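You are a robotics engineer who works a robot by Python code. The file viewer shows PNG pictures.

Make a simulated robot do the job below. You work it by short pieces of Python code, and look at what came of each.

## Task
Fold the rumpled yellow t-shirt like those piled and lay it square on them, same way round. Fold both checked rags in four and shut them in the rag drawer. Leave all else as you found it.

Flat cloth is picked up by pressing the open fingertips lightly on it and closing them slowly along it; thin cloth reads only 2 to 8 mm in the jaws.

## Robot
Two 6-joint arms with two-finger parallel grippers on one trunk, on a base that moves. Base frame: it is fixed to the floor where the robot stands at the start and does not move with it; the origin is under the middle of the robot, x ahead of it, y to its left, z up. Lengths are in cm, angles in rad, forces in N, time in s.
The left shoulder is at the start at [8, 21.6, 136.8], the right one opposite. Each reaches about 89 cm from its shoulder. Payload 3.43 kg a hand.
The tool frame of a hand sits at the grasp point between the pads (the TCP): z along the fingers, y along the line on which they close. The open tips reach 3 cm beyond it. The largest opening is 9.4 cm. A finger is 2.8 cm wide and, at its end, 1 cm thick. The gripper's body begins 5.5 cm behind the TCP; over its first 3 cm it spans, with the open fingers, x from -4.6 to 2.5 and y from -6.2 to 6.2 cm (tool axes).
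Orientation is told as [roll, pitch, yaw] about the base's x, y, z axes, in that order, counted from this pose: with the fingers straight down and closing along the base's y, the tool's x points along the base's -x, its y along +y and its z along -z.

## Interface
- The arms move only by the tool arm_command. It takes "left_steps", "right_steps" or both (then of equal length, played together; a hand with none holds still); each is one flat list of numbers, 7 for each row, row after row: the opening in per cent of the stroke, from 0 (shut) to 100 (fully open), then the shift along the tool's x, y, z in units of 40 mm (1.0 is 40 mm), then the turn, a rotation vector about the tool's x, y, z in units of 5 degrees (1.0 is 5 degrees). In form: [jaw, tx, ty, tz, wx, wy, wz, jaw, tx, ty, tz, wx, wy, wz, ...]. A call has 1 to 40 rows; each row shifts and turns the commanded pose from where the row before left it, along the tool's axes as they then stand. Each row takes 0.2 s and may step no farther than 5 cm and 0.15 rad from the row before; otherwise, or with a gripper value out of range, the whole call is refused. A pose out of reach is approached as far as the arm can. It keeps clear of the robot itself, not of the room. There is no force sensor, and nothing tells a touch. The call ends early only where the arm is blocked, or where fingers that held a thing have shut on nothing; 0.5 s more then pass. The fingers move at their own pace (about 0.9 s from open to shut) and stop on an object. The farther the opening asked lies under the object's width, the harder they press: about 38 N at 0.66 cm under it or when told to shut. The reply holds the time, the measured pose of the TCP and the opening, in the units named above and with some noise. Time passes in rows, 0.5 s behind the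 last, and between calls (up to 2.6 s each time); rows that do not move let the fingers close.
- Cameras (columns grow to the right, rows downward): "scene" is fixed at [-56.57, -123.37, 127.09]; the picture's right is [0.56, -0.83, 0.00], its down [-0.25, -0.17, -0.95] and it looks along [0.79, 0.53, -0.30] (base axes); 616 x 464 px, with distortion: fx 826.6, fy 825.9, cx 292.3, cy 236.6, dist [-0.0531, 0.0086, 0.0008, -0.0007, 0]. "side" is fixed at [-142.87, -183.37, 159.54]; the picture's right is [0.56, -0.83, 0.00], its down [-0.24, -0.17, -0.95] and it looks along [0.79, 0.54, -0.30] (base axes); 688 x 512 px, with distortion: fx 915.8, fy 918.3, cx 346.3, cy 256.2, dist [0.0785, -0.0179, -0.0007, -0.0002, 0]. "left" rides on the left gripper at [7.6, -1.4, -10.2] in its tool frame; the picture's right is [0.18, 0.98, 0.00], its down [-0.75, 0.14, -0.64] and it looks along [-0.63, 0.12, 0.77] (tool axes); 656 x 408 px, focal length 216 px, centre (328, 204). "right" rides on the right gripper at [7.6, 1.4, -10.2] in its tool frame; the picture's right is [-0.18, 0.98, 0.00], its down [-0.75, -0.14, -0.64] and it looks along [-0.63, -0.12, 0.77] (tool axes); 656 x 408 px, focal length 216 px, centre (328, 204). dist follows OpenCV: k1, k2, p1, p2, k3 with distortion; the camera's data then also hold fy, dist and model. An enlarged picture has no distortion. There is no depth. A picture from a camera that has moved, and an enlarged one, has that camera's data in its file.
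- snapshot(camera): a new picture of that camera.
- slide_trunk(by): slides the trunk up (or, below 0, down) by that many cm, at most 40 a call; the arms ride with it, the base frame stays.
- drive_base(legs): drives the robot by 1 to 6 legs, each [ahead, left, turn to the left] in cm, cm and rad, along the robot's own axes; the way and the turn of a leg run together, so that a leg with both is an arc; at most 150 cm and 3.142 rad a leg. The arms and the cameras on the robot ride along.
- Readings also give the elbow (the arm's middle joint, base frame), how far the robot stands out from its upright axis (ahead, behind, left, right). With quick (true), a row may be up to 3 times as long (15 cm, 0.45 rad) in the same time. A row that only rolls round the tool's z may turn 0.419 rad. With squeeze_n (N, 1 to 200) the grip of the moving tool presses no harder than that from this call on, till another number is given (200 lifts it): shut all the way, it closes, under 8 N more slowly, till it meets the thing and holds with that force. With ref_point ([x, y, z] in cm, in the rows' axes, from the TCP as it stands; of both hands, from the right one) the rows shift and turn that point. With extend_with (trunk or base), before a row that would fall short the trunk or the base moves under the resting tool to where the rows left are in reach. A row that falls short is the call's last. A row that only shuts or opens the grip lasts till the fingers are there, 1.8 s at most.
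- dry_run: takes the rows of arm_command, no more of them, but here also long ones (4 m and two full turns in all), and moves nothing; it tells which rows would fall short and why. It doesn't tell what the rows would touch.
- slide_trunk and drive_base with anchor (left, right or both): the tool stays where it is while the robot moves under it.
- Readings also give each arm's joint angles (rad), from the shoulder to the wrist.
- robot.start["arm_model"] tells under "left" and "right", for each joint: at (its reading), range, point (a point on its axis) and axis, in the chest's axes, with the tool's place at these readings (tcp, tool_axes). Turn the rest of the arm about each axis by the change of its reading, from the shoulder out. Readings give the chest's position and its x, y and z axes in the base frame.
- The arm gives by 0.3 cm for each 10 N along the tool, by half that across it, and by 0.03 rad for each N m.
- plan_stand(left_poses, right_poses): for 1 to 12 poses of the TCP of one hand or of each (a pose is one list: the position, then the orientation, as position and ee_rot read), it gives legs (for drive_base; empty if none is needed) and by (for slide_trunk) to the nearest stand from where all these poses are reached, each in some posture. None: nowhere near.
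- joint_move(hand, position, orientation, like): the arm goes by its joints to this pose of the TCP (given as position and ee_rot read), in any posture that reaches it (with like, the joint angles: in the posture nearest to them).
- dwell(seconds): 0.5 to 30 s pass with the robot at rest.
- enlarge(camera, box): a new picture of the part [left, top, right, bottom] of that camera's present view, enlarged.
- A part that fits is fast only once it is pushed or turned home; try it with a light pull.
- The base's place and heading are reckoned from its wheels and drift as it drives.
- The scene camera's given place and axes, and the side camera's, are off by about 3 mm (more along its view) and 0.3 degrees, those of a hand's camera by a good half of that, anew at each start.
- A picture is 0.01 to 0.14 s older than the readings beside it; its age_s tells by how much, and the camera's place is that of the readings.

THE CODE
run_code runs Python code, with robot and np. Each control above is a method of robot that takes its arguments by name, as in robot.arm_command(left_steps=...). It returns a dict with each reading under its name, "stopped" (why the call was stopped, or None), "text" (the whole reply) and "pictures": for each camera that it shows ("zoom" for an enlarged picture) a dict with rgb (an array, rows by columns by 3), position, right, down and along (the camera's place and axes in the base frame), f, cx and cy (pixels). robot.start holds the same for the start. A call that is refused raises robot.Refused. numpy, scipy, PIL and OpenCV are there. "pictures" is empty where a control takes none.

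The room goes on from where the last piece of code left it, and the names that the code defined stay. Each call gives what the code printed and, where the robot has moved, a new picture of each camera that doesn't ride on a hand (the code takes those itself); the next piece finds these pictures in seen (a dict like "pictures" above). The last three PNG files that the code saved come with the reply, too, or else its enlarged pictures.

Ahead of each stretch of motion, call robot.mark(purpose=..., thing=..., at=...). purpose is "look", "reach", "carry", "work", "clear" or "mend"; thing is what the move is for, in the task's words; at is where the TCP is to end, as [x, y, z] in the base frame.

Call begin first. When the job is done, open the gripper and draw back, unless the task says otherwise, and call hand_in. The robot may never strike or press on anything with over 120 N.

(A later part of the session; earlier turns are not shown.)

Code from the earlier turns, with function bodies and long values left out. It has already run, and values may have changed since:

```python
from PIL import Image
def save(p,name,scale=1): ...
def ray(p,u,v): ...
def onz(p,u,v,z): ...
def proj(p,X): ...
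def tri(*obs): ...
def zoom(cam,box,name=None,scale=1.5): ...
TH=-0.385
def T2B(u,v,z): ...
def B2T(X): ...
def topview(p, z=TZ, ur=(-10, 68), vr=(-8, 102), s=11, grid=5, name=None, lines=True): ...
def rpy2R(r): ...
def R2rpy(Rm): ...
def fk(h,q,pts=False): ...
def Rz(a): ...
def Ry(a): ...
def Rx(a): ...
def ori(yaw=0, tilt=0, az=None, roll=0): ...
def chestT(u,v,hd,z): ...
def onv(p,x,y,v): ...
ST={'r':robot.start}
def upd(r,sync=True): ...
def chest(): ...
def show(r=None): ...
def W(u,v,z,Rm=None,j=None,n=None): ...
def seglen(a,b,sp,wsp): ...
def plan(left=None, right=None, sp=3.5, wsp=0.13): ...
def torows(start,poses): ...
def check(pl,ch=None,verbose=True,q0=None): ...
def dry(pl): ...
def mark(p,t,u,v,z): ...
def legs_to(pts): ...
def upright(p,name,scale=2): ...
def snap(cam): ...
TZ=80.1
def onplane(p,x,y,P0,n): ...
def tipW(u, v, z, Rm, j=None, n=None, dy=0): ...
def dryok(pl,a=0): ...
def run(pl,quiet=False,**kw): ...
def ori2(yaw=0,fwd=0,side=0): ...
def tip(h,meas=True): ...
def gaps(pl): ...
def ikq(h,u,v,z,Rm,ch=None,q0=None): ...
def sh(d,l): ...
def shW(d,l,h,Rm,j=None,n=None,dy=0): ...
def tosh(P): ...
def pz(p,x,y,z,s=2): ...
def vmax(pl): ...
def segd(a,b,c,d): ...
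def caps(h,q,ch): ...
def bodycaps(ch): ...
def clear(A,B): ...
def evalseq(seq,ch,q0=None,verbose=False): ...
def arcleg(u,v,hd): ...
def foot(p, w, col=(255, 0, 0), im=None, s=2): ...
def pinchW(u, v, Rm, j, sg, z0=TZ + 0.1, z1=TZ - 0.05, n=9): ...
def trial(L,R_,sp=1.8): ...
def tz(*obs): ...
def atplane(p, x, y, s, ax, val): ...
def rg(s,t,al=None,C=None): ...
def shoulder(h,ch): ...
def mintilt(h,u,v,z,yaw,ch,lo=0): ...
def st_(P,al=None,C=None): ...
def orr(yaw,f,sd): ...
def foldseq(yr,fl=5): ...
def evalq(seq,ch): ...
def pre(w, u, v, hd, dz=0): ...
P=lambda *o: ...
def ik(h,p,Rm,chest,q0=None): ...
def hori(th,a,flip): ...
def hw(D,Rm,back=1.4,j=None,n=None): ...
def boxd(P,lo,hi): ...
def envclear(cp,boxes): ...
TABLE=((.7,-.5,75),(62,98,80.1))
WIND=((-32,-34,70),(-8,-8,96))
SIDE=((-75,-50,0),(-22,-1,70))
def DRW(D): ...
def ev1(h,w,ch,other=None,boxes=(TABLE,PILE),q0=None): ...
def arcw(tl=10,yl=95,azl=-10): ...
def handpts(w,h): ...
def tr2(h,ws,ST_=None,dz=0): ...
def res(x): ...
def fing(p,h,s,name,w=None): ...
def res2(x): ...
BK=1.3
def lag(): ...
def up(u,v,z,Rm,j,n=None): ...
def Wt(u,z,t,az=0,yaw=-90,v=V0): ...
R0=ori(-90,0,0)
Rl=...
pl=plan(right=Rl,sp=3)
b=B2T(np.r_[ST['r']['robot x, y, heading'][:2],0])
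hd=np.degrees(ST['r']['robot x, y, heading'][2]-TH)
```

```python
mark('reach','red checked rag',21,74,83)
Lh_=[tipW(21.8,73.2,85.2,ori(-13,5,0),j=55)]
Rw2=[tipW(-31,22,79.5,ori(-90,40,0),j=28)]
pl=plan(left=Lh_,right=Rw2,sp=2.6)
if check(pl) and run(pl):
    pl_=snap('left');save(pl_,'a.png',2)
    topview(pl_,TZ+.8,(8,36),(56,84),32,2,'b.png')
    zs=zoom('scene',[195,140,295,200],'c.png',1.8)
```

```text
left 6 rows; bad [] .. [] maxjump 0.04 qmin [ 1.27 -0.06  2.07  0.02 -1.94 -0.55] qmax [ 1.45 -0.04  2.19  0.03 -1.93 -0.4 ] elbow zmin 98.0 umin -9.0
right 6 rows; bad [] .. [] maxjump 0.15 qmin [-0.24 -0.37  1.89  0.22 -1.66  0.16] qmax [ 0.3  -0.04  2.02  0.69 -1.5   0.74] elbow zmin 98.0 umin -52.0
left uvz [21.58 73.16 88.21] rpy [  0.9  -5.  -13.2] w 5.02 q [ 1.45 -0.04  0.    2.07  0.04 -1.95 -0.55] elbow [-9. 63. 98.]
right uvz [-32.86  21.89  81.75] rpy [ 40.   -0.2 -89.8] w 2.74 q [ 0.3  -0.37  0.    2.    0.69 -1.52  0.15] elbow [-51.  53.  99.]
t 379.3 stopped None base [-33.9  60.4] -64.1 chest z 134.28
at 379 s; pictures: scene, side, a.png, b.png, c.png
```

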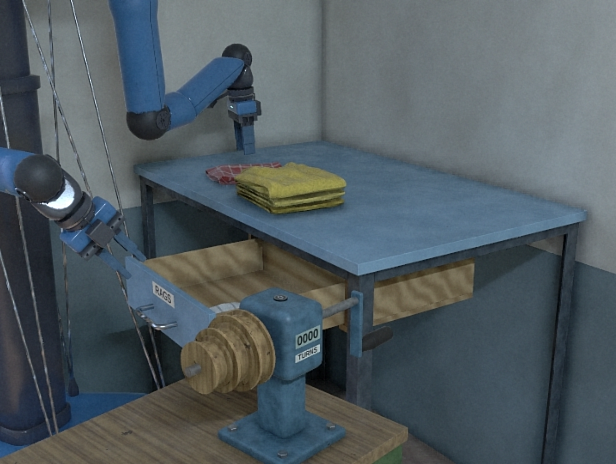

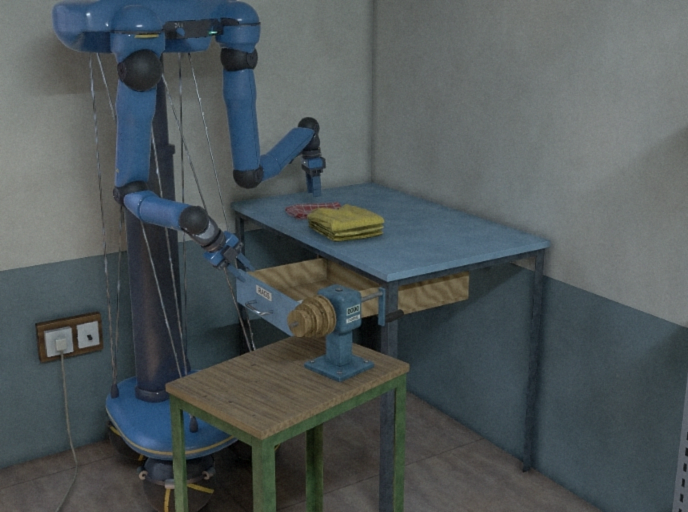

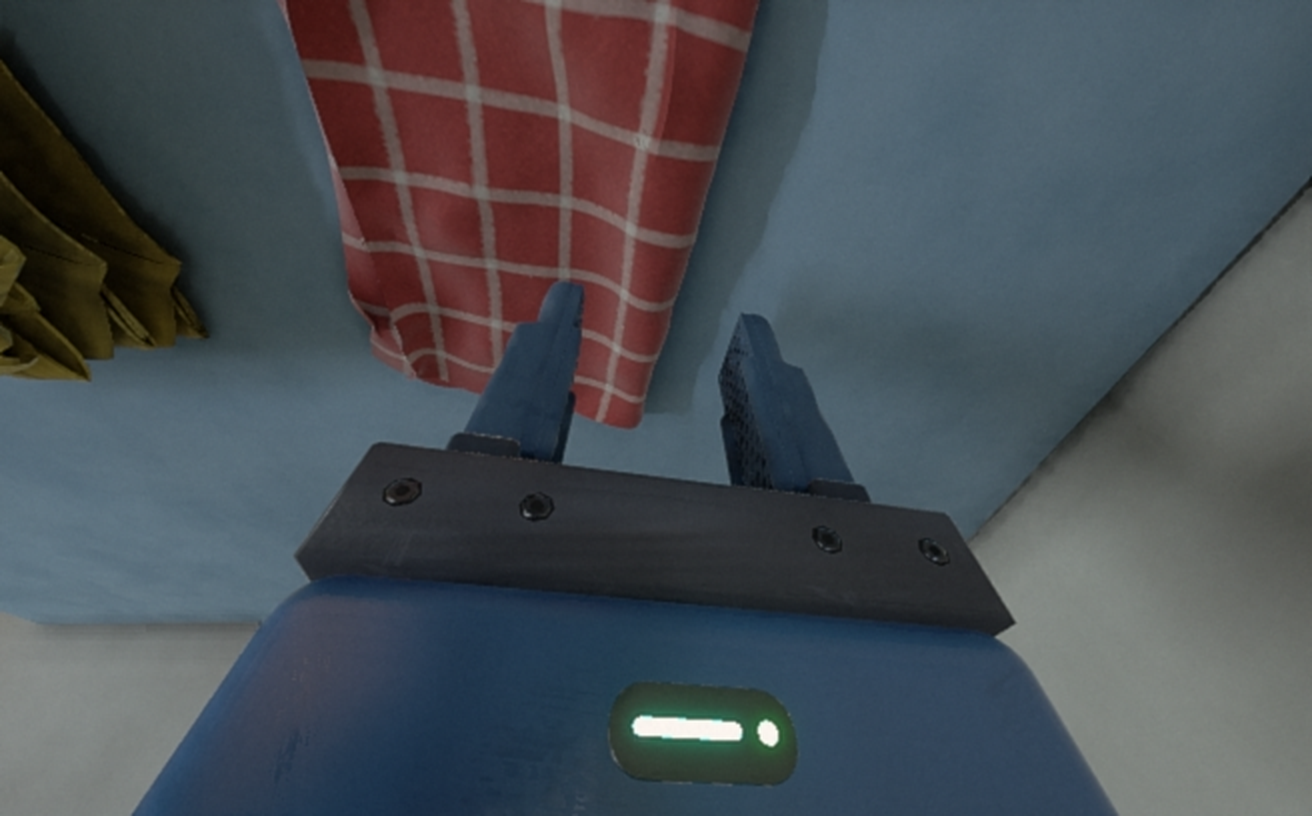

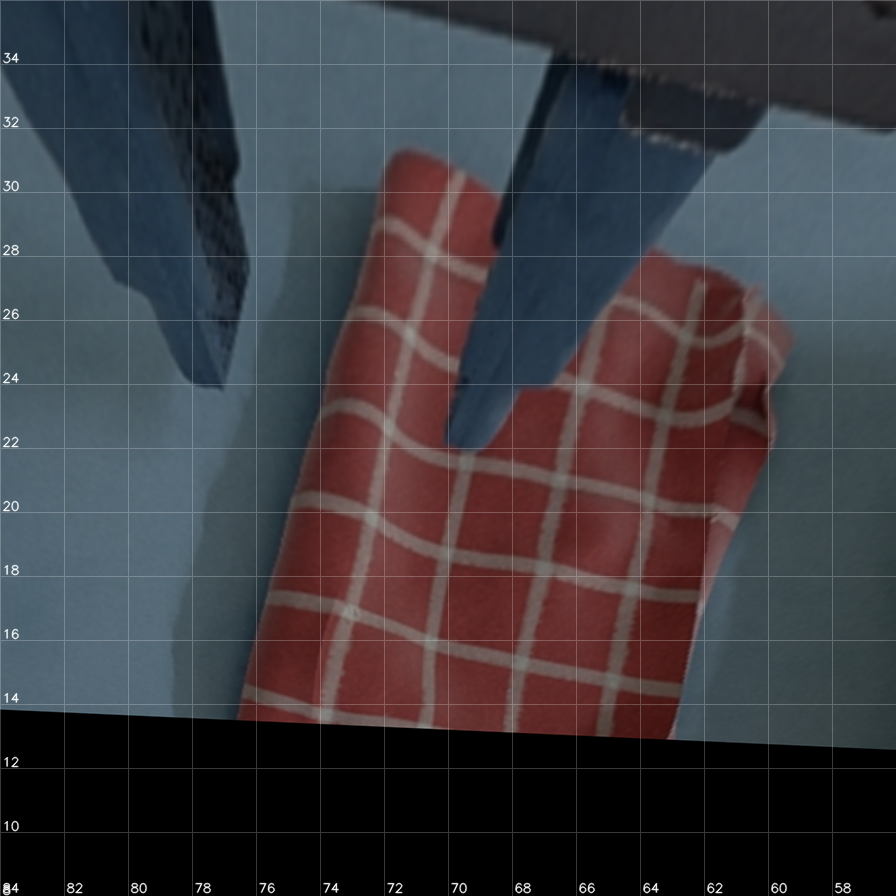

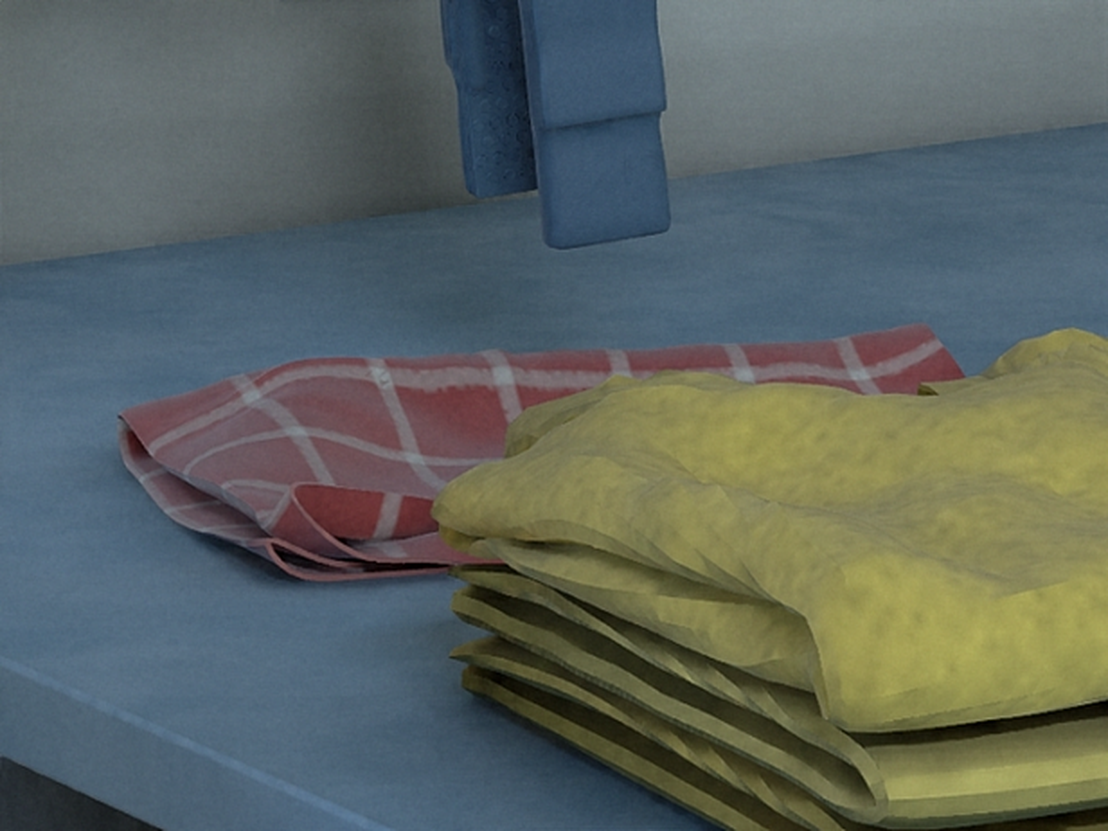

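```python
Rp=ori(-14,7,-104);JP=52
n_=np.array([np.sin(np.radians(14)),np.cos(np.radians(14))]);E_=np.array([20.8,74.8]);c_=E_+n_*(-3.35+JP*.047)
w0=tipW(c_[0],c_[1],TZ+.26,Rp,j=JP,n=3);Fi=B2T(w0['p']+Rp@np.array([0,-JP*.047,3]));Fo=B2T(w0['p']+Rp@np.array([0,JP*.047,3]));print(Fi.round(2),Fo.round(2))
wm=tipW(Fi[0],Fi[1],TZ+.2,Rp,j=24,n=5,dy=-24*.047)
w1=tipW(Fi[0],Fi[1],TZ+.1,Rp,j=0,n=6,dy=-.35)
im=foot(pl_,w0);im=foot(pl_,w1,(0,255,0),im);Image.fromarray(im[0:450,350:950]).resize((1200,900),Image.LANCZOS).save('a.png')
pl=plan(left=[tipW(c_[0],c_[1],TZ+2.6,Rp,j=JP),w0,dict(p=None,R=None,j=None,n=1),wm,w1,dict(p=None,R=None,j=0,n=2)],sp=2.5)
if check(pl) and run(pl):
    zl=zoom('left',[200,20,460,240],'b.png',2)
    zs=zoom('scene',[195,140,295,200],'c.png',1.8)
```

```text
[19.99 71.57 80.66] [21.17 76.27 80.06]
left 19 rows; bad [] .. [] maxjump 0.07 qmin [ 1.48 -0.04  1.87  0.07 -2.01 -0.62] qmax [ 1.53  0.01  2.01  0.11 -1.93 -0.57] elbow zmin 98.0 umin -9.0
left uvz [20.19 72.28 83.34] rpy [ -6.7  -0.1 -13.9] w 0.72 q [ 1.48 -0.04  0.    1.91  0.1  -1.93 -0.57] elbow [-9. 63. 98.]
right uvz [-32.96  21.88  81.7 ] rpy [ 39.9  -0.2 -89.8] w 2.74 q [ 0.3  -0.37  0.    2.    0.69 -1.52  0.16] elbow [-51.  53.  99.]
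t 383.2 stopped None base [-33.9  60.4] -64.1 chest z 134.28
at 383 s; pictures: scene, side, a.png, b.png, c.png
```

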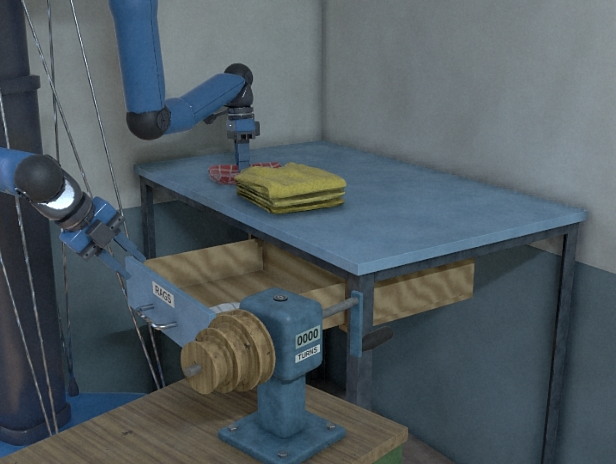

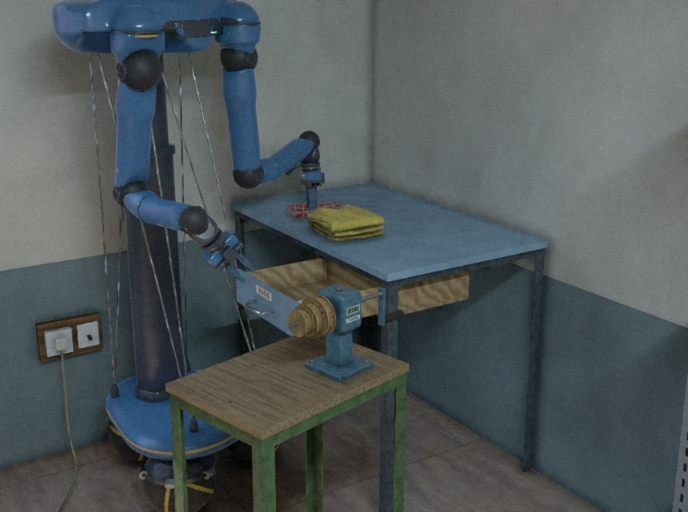

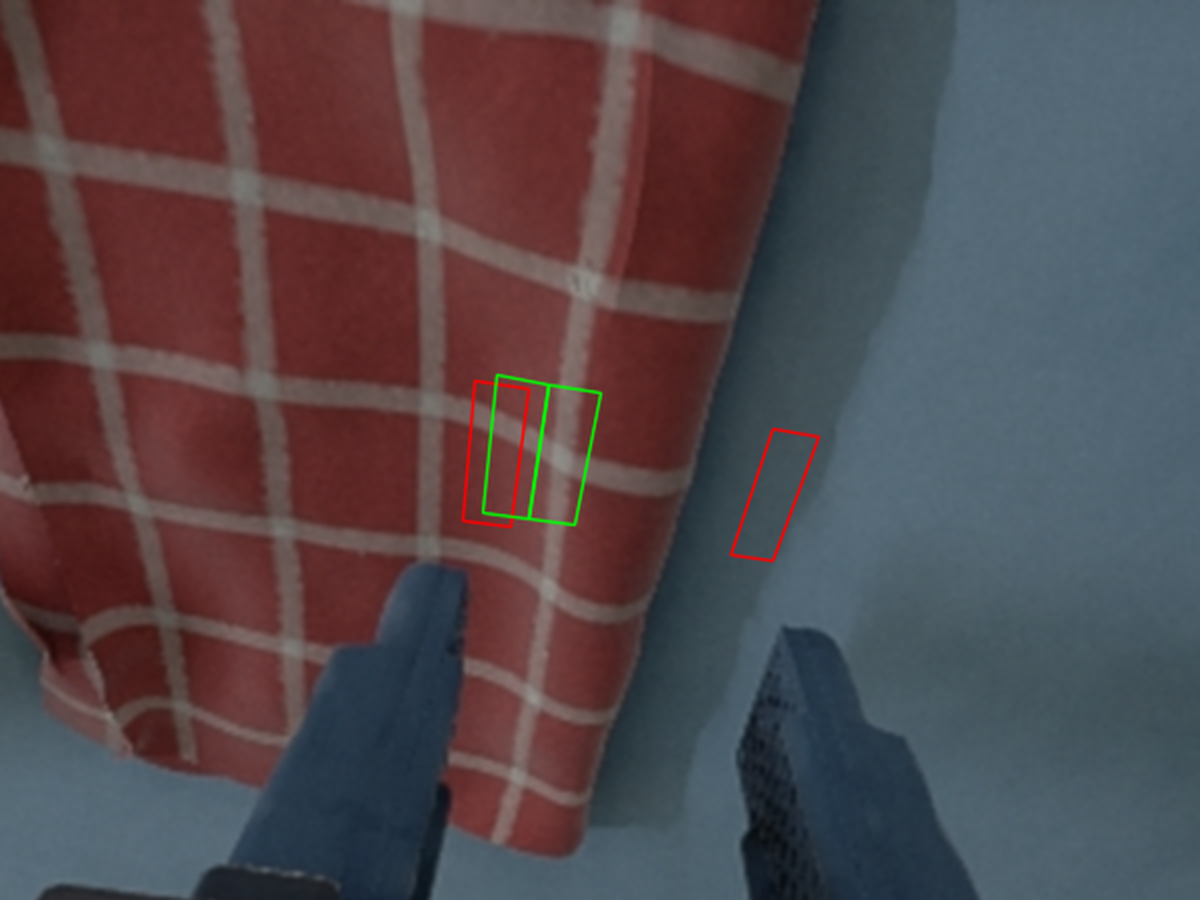

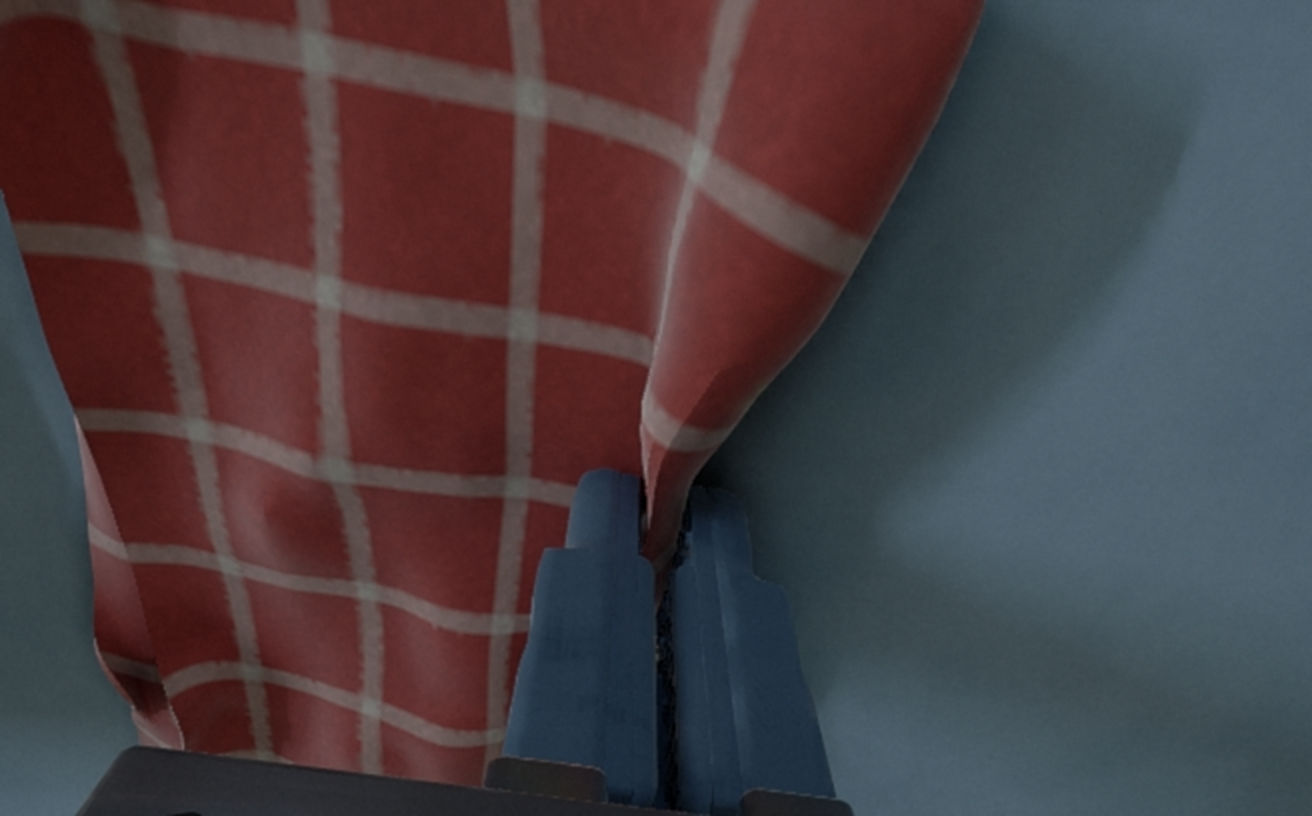

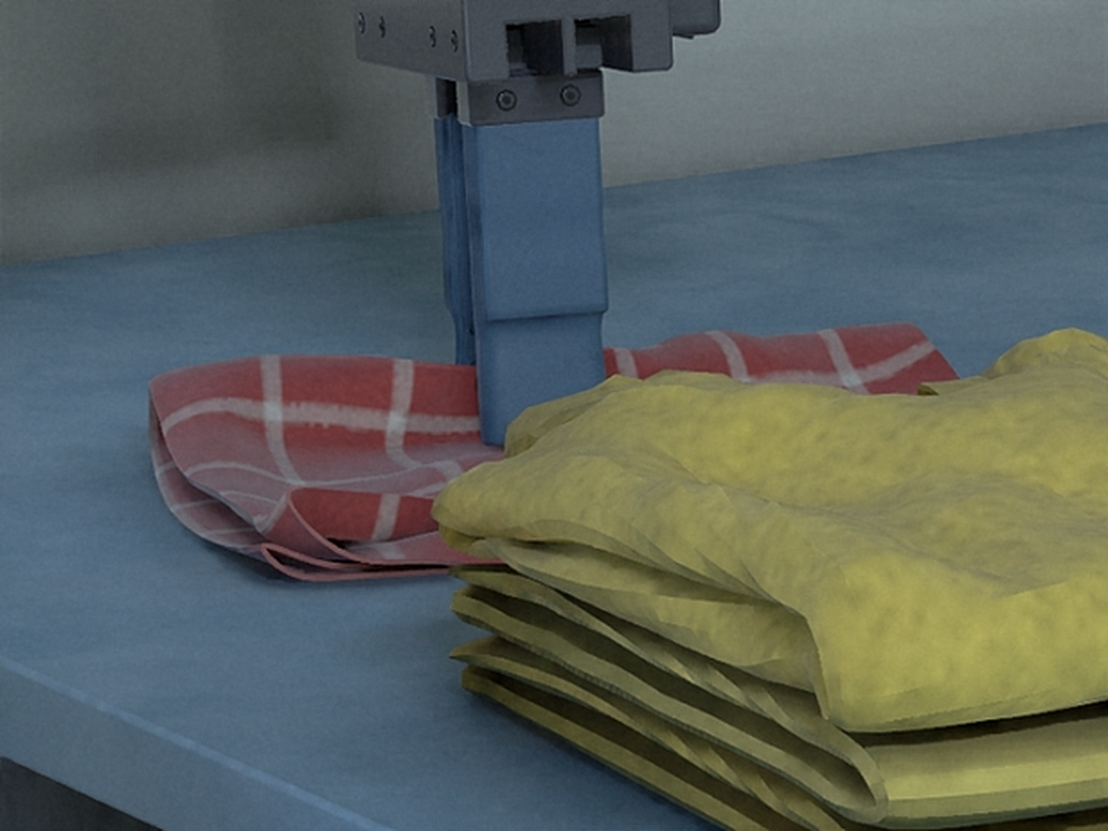

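```python
mark('carry','red checked rag',-11,26.5,71.6)
r=robot.slide_trunk(by=14);upd(r);print(r['stopped']);show()
pl_=snap('left');save(pl_,'a.png',2)
zs=zoom('scene',[180,70,320,200],'b.png',2)
```

```text
None
left uvz [20.13 72.23 97.06] rpy [ -6.7  -0.1 -13.9] w 0.36 q [ 1.48 -0.04  0.    1.91  0.1  -1.92 -0.57] elbow [ -9.  63. 112.]
right uvz [-32.88  21.83  95.64] rpy [ 39.8  -0.2 -89.8] w 2.74 q [ 0.3  -0.37  0.    2.    0.69 -1.52  0.16] elbow [-51.  53. 113.]
t 385.4 stopped None base [-33.9  60.4] -64.1 chest z 148.25
at 386 s; pictures: scene, side, a.png, b.png
```

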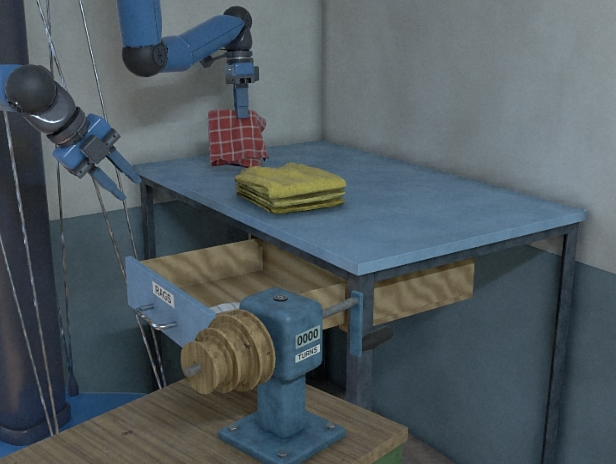

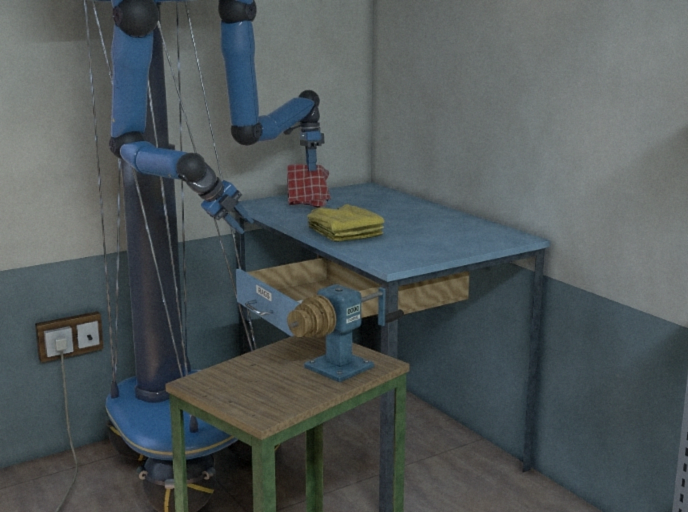

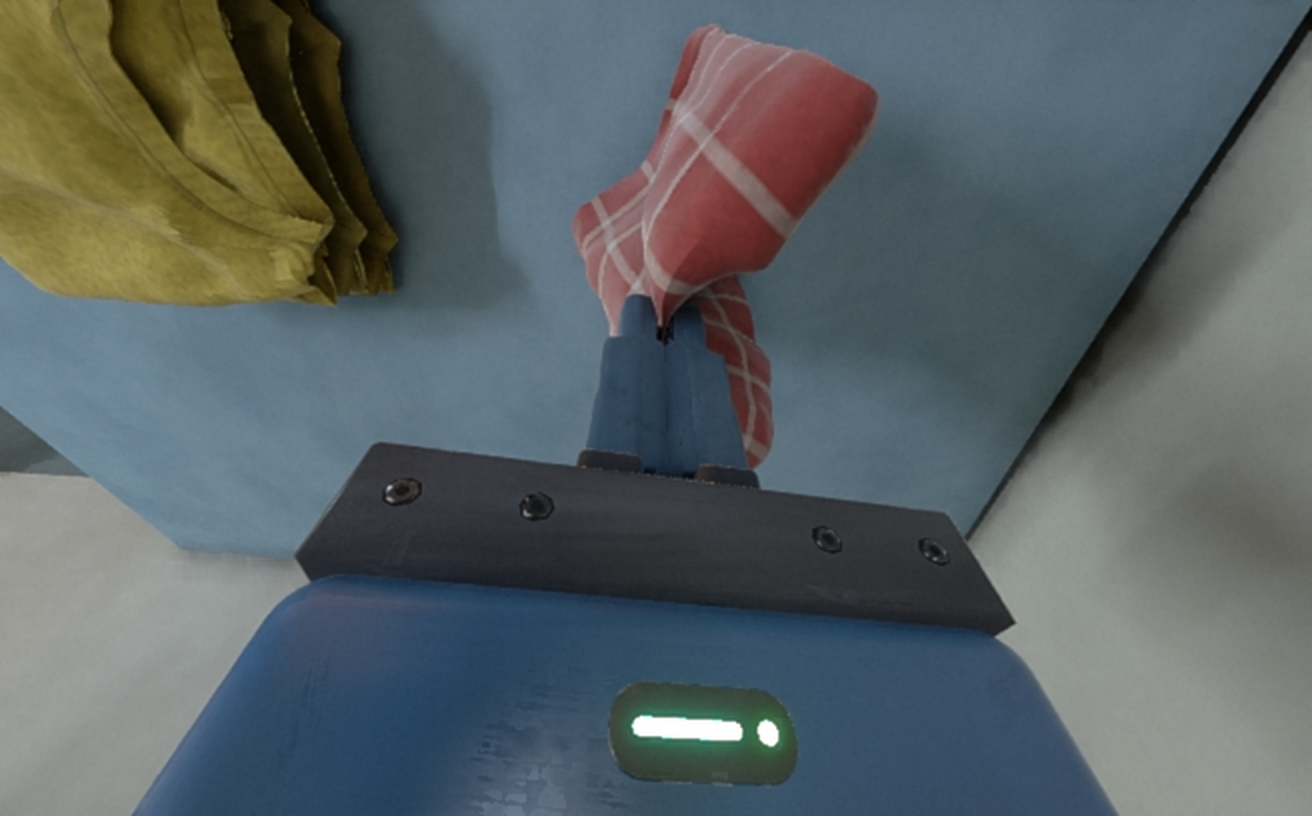

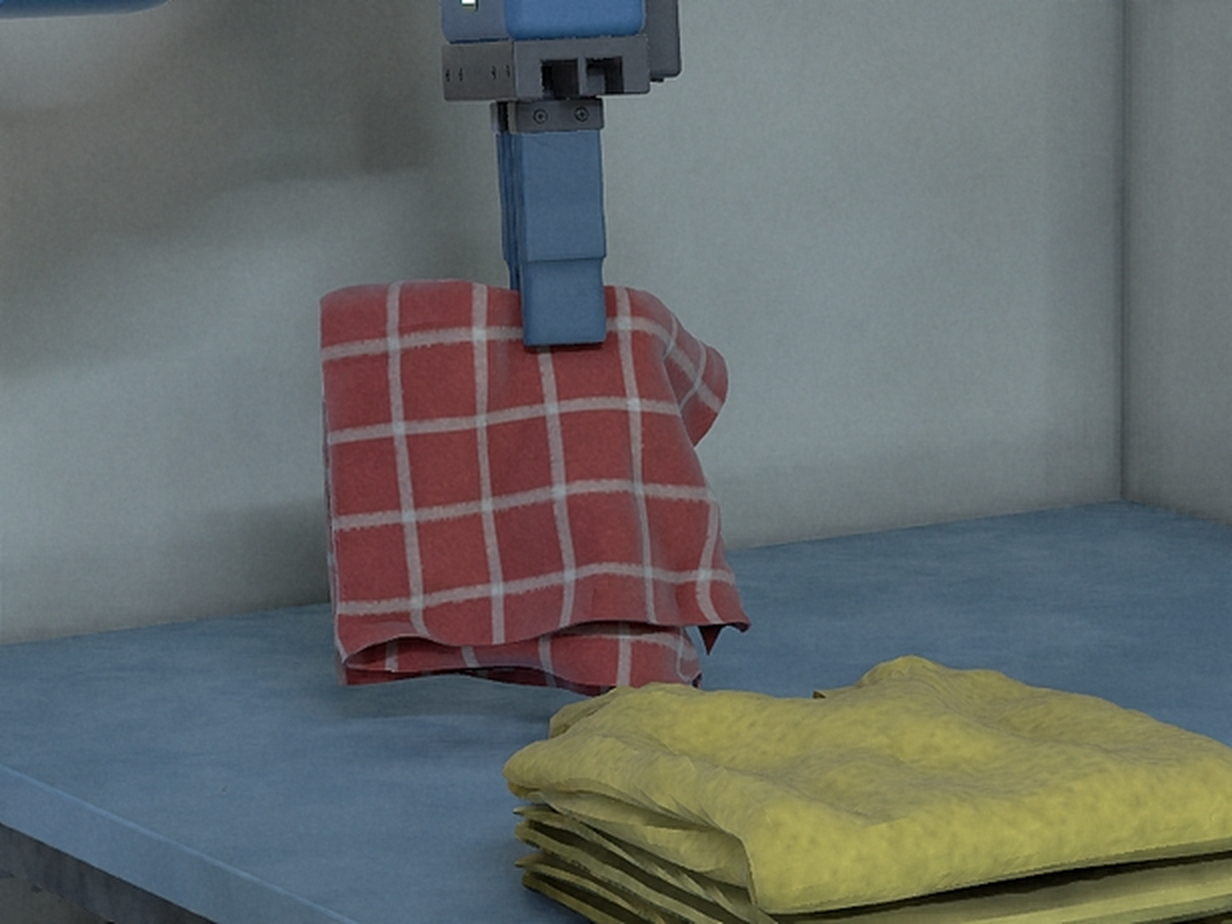

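```python
zs=zoom('scene',[200,100,280,175],'a.png',2)
zd=zoom('side',[275,155,345,215],'b.png',1.8)
zl=zoom('left',[270,0,450,240],'c.png',2)
print([atplane(zs,x,y,2,1,72.) for x,y in[(200,850),(900,870)]])
```

```text
[array([ 9., 72., 82.]), array([25.6, 72. , 79.5])]
at 388 s; pictures: a.png, b.png, c.png
```

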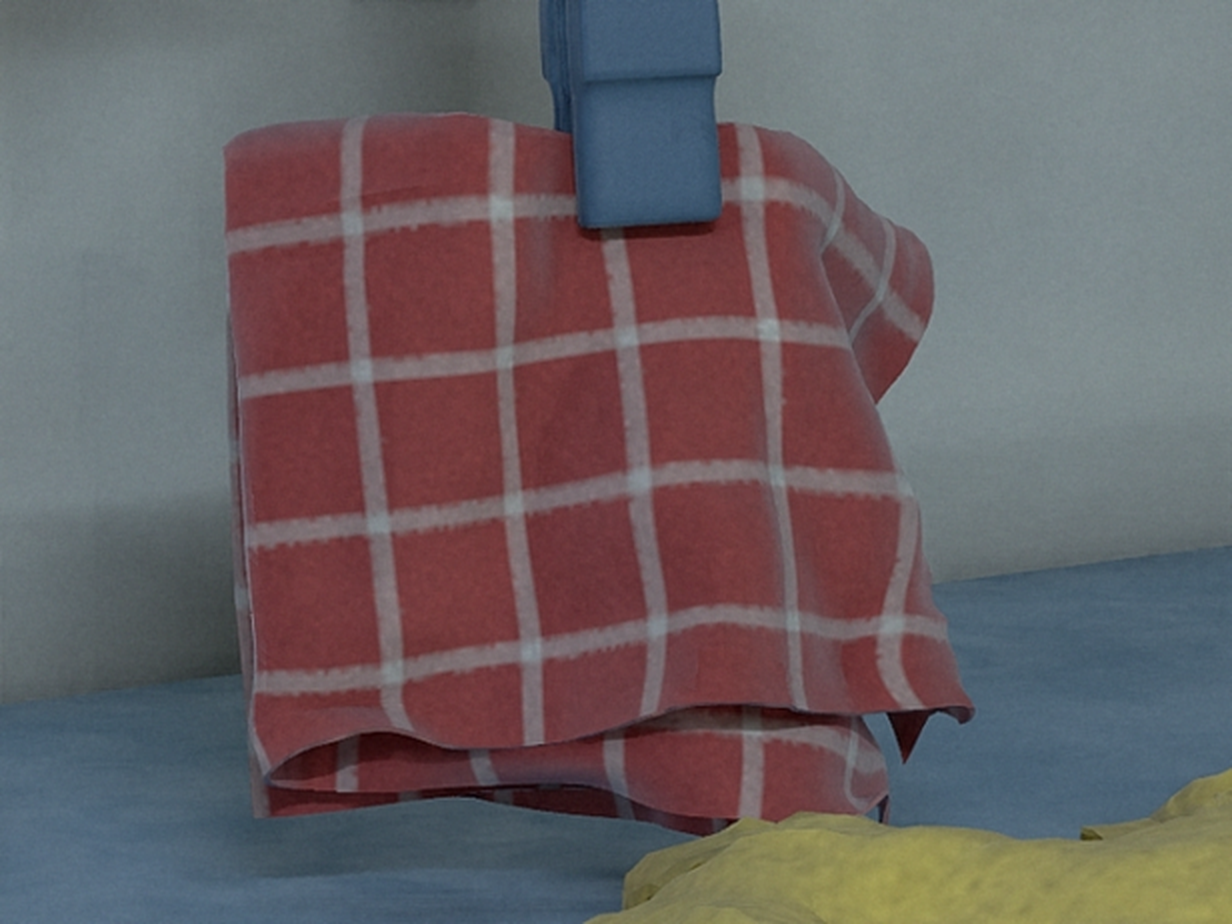

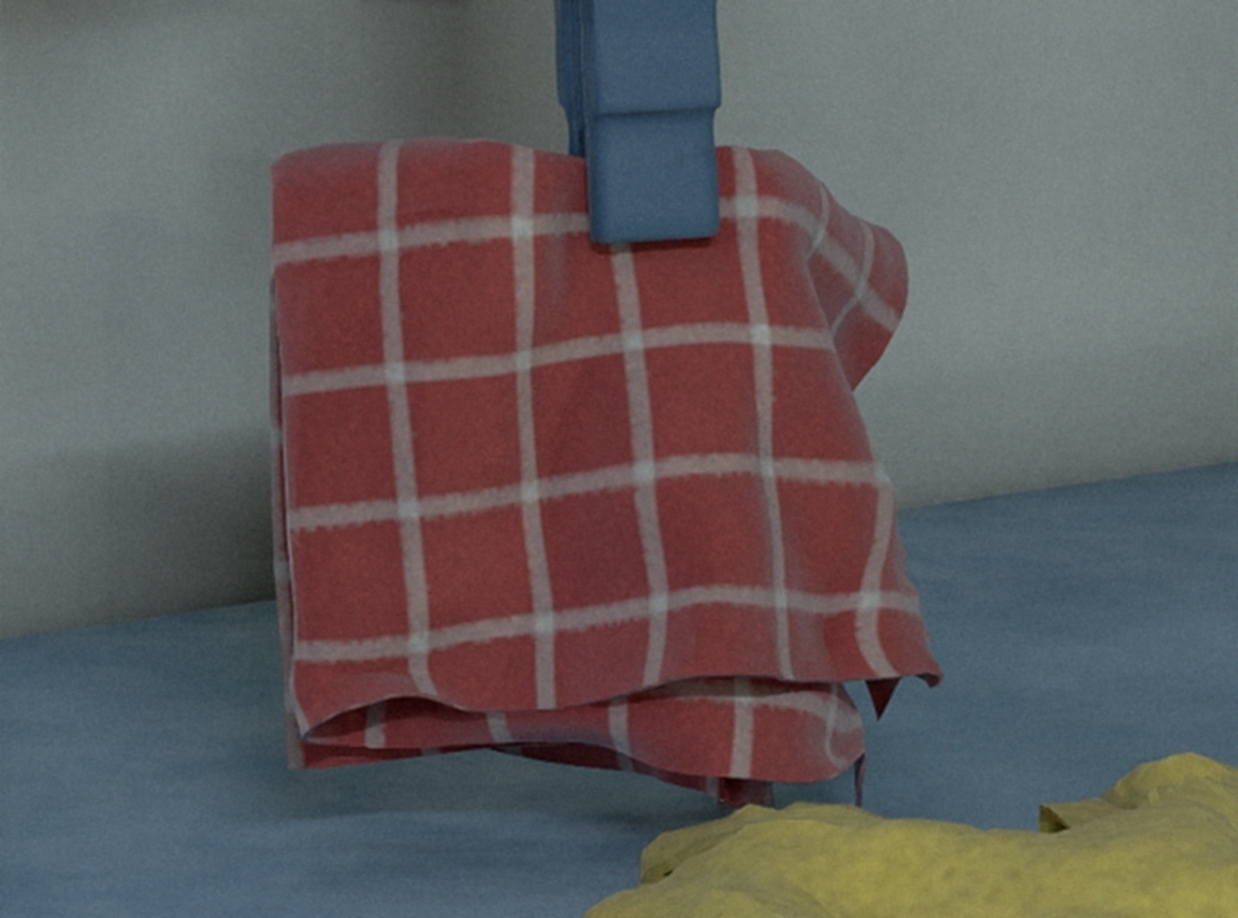

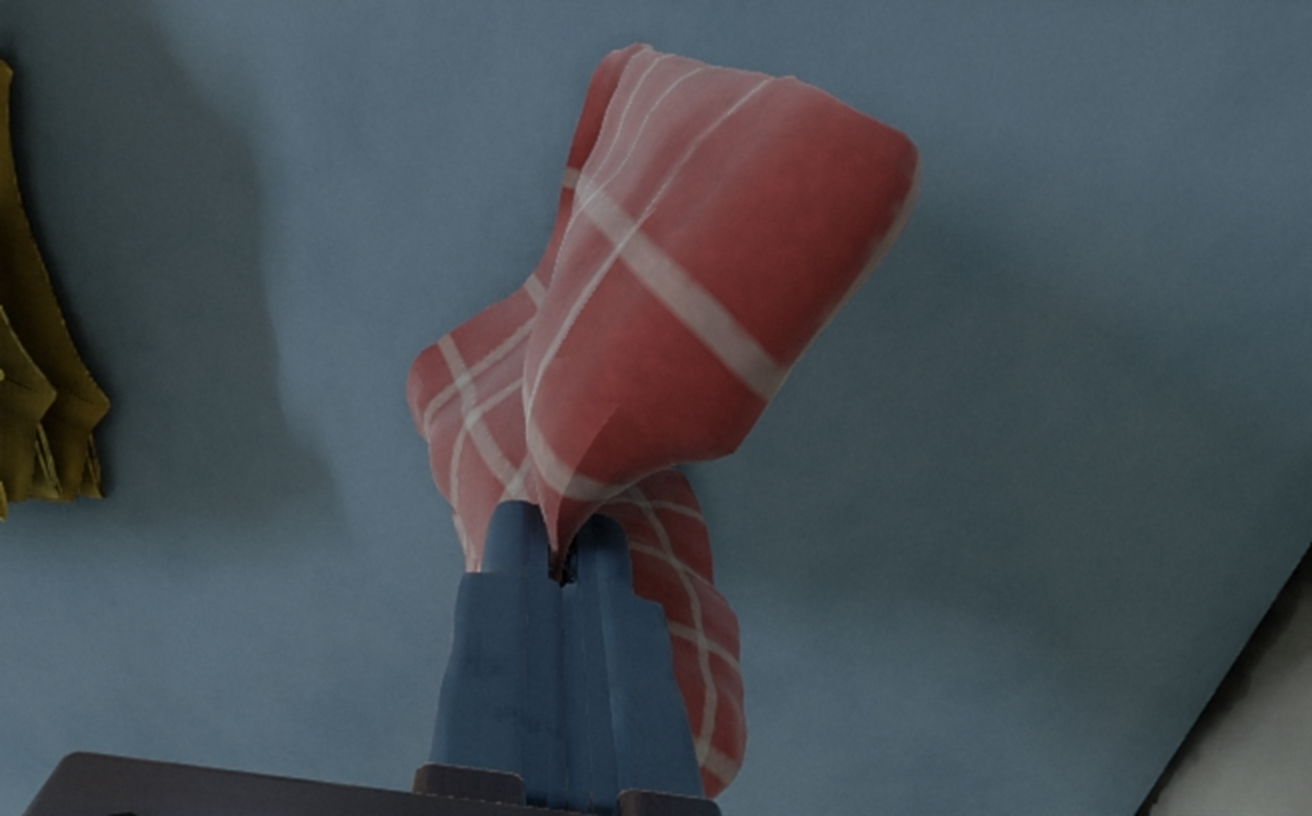

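```python
def Lw(u,v,z,t=0,az=76,yaw=-14,j=0,n=None,dy=0): return tipW(u,v,z,ori(yaw,t,az),j=j,n=n,dy=dy)
Ld=[Lw(25,76,95,0),Lw(30,79,94.5,4),Lw(29.2,75.5,91.2,8),Lw(28.2,71.5,86.8,10),Lw(27.4,68.3,83,12),Lw(27.1,67,81.5,12)]
mark('mend','red checked rag',27,66.5,84.4)
pl=plan(left=Ld,sp=2.2)
print(tr2('left',Ld+[tipW(18.5,74,80.2,ori(-104,6,-14))]),tr2('left',Ld+[tipW(18.5,74,80.2,ori(76,6,-14))]))
if check(pl) and run(pl):
    pl_=snap('left');save(pl_,'a.png',2)
    topview(pl_,TZ+.8,(10,42),(56,88),28,2,'b.png')
    zs=zoom('scene',[195,130,305,200],'c.png',1.8)
```

```text
(True, '') (True, '')
left 16 rows; bad [] .. [] maxjump 0.06 qmin [ 1.1  -0.    1.39 -0.21 -1.91 -0.61] qmax [ 1.48  0.21  1.87  0.07 -1.4  -0.2 ] elbow zmin 112.0 umin -7.0
left uvz [26.91 66.25 84.52] rpy [ 11.7   0.2 -14. ] w 0.36 q [ 1.1   0.05  0.    1.39 -0.2  -1.4  -0.2 ] elbow [ -5.  63. 112.]
right uvz [-32.89  21.84  95.68] rpy [ 39.8  -0.1 -89.8] w 2.74 q [ 0.3  -0.37  0.    2.    0.69 -1.52  0.16] elbow [-51.  53. 113.]
t 391.6 stopped None base [-33.9  60.4] -64.1 chest z 148.25
at 392 s; pictures: scene, side, a.png, b.png, c.png
```

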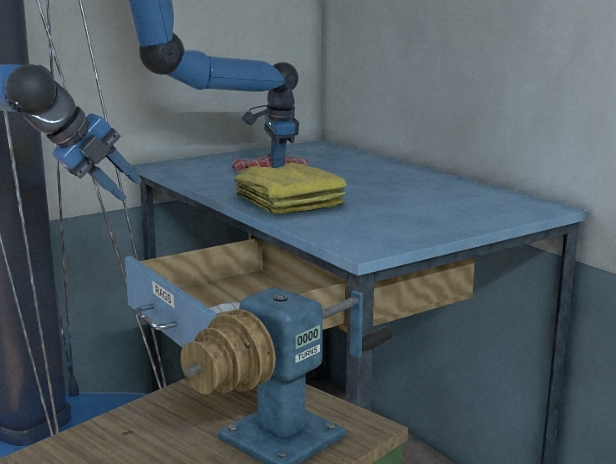

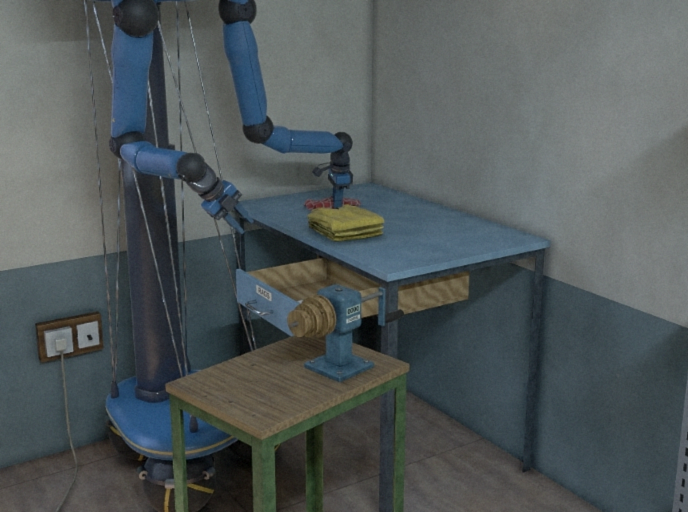

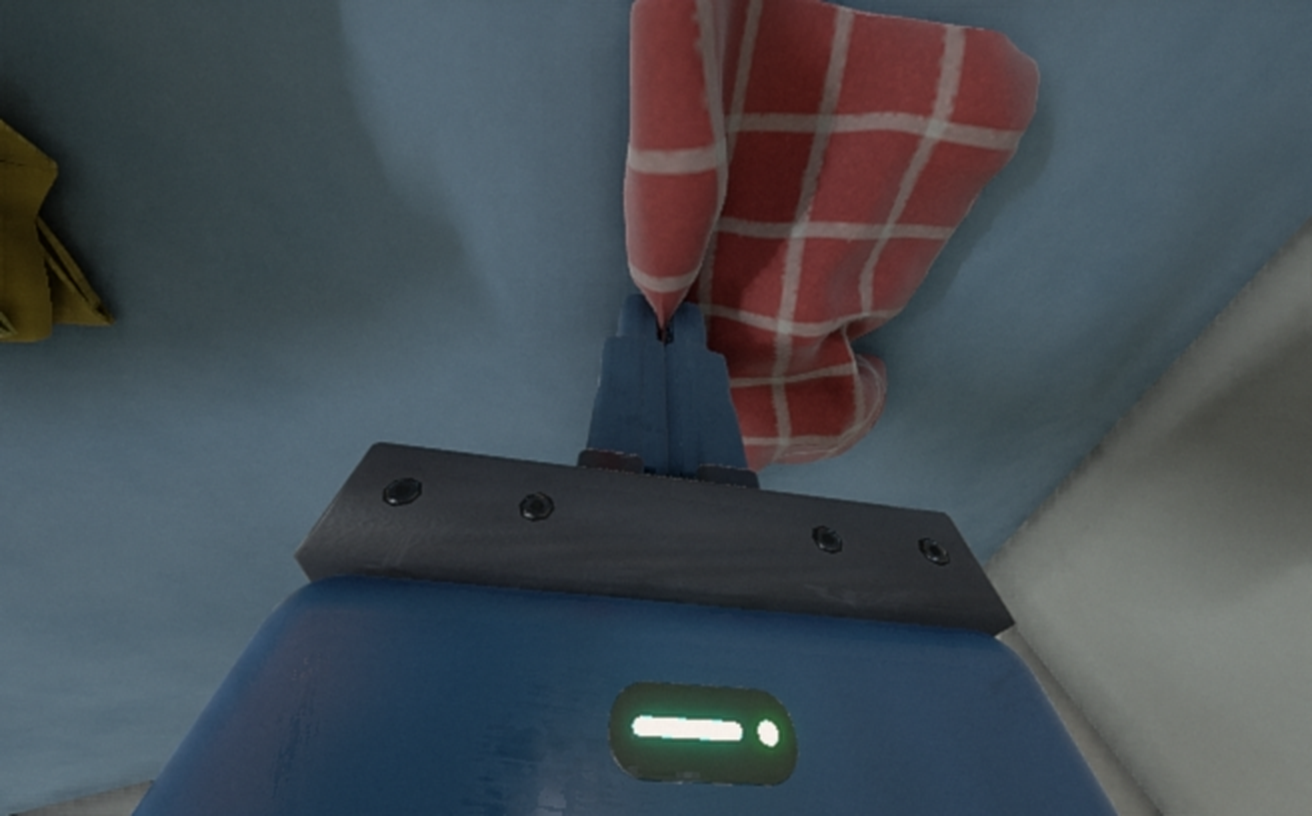

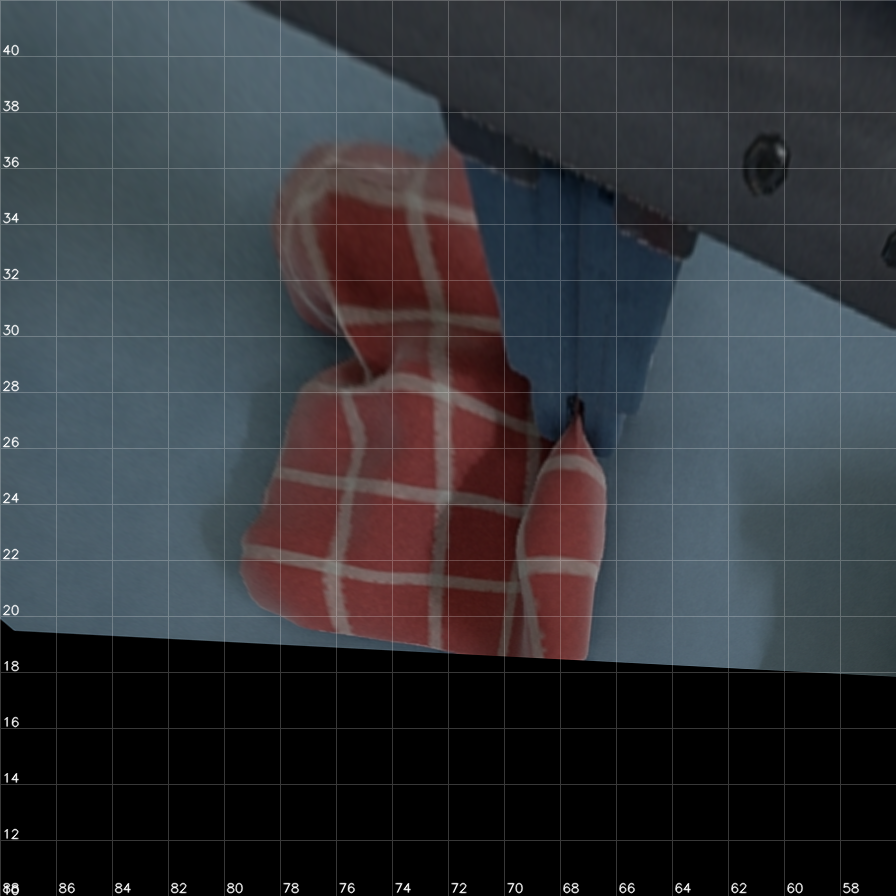

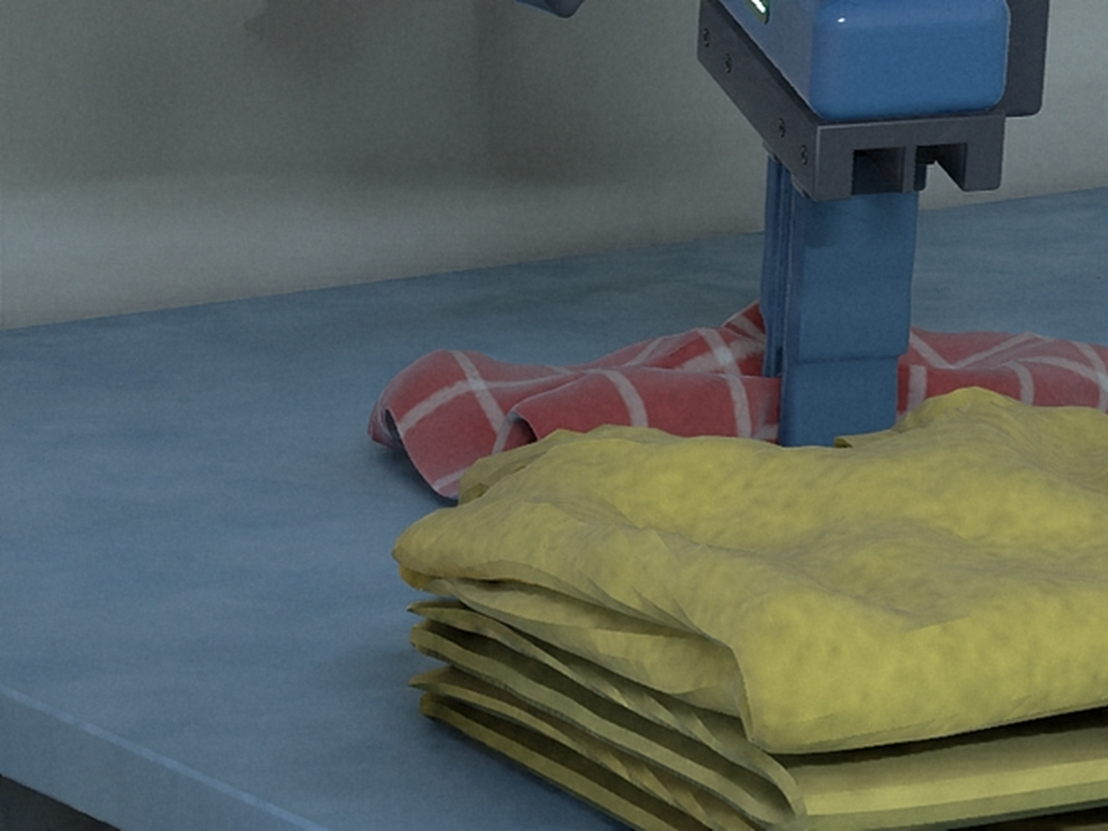

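```python
pl=plan(left=[Lw(28,59.8,81.7,3)],sp=1.3)
if check(pl) and run(pl):
    pl_=snap('left');save(pl_,'a.png',2)
    topview(pl_,TZ+.8,(10,42),(50,82),28,2,'b.png')
    zs=zoom('scene',[215,130,325,200],'c.png',1.8)
```

```text
left 6 rows; bad [] .. [] maxjump 0.03 qmin [ 1.01  0.06  1.34 -0.18 -1.44 -0.19] qmax [ 1.09  0.11  1.38 -0.05 -1.41 -0.13] elbow zmin 112.0 umin -5.0
left uvz [27.97 59.47 84.87] rpy [  2.7   0.2 -14. ] w 0.36 q [ 1.01  0.11  0.    1.35 -0.05 -1.45 -0.13] elbow [ -3.  62. 113.]
right uvz [-32.89  21.84  95.69] rpy [ 39.8  -0.1 -89.8] w 2.74 q [ 0.3  -0.37  0.    2.    0.69 -1.52  0.16] elbow [-51.  53. 113.]
t 393.3 stopped None base [-33.9  60.4] -64.1 chest z 148.25
at 393 s; pictures: scene, side, a.png, b.png, c.png
```

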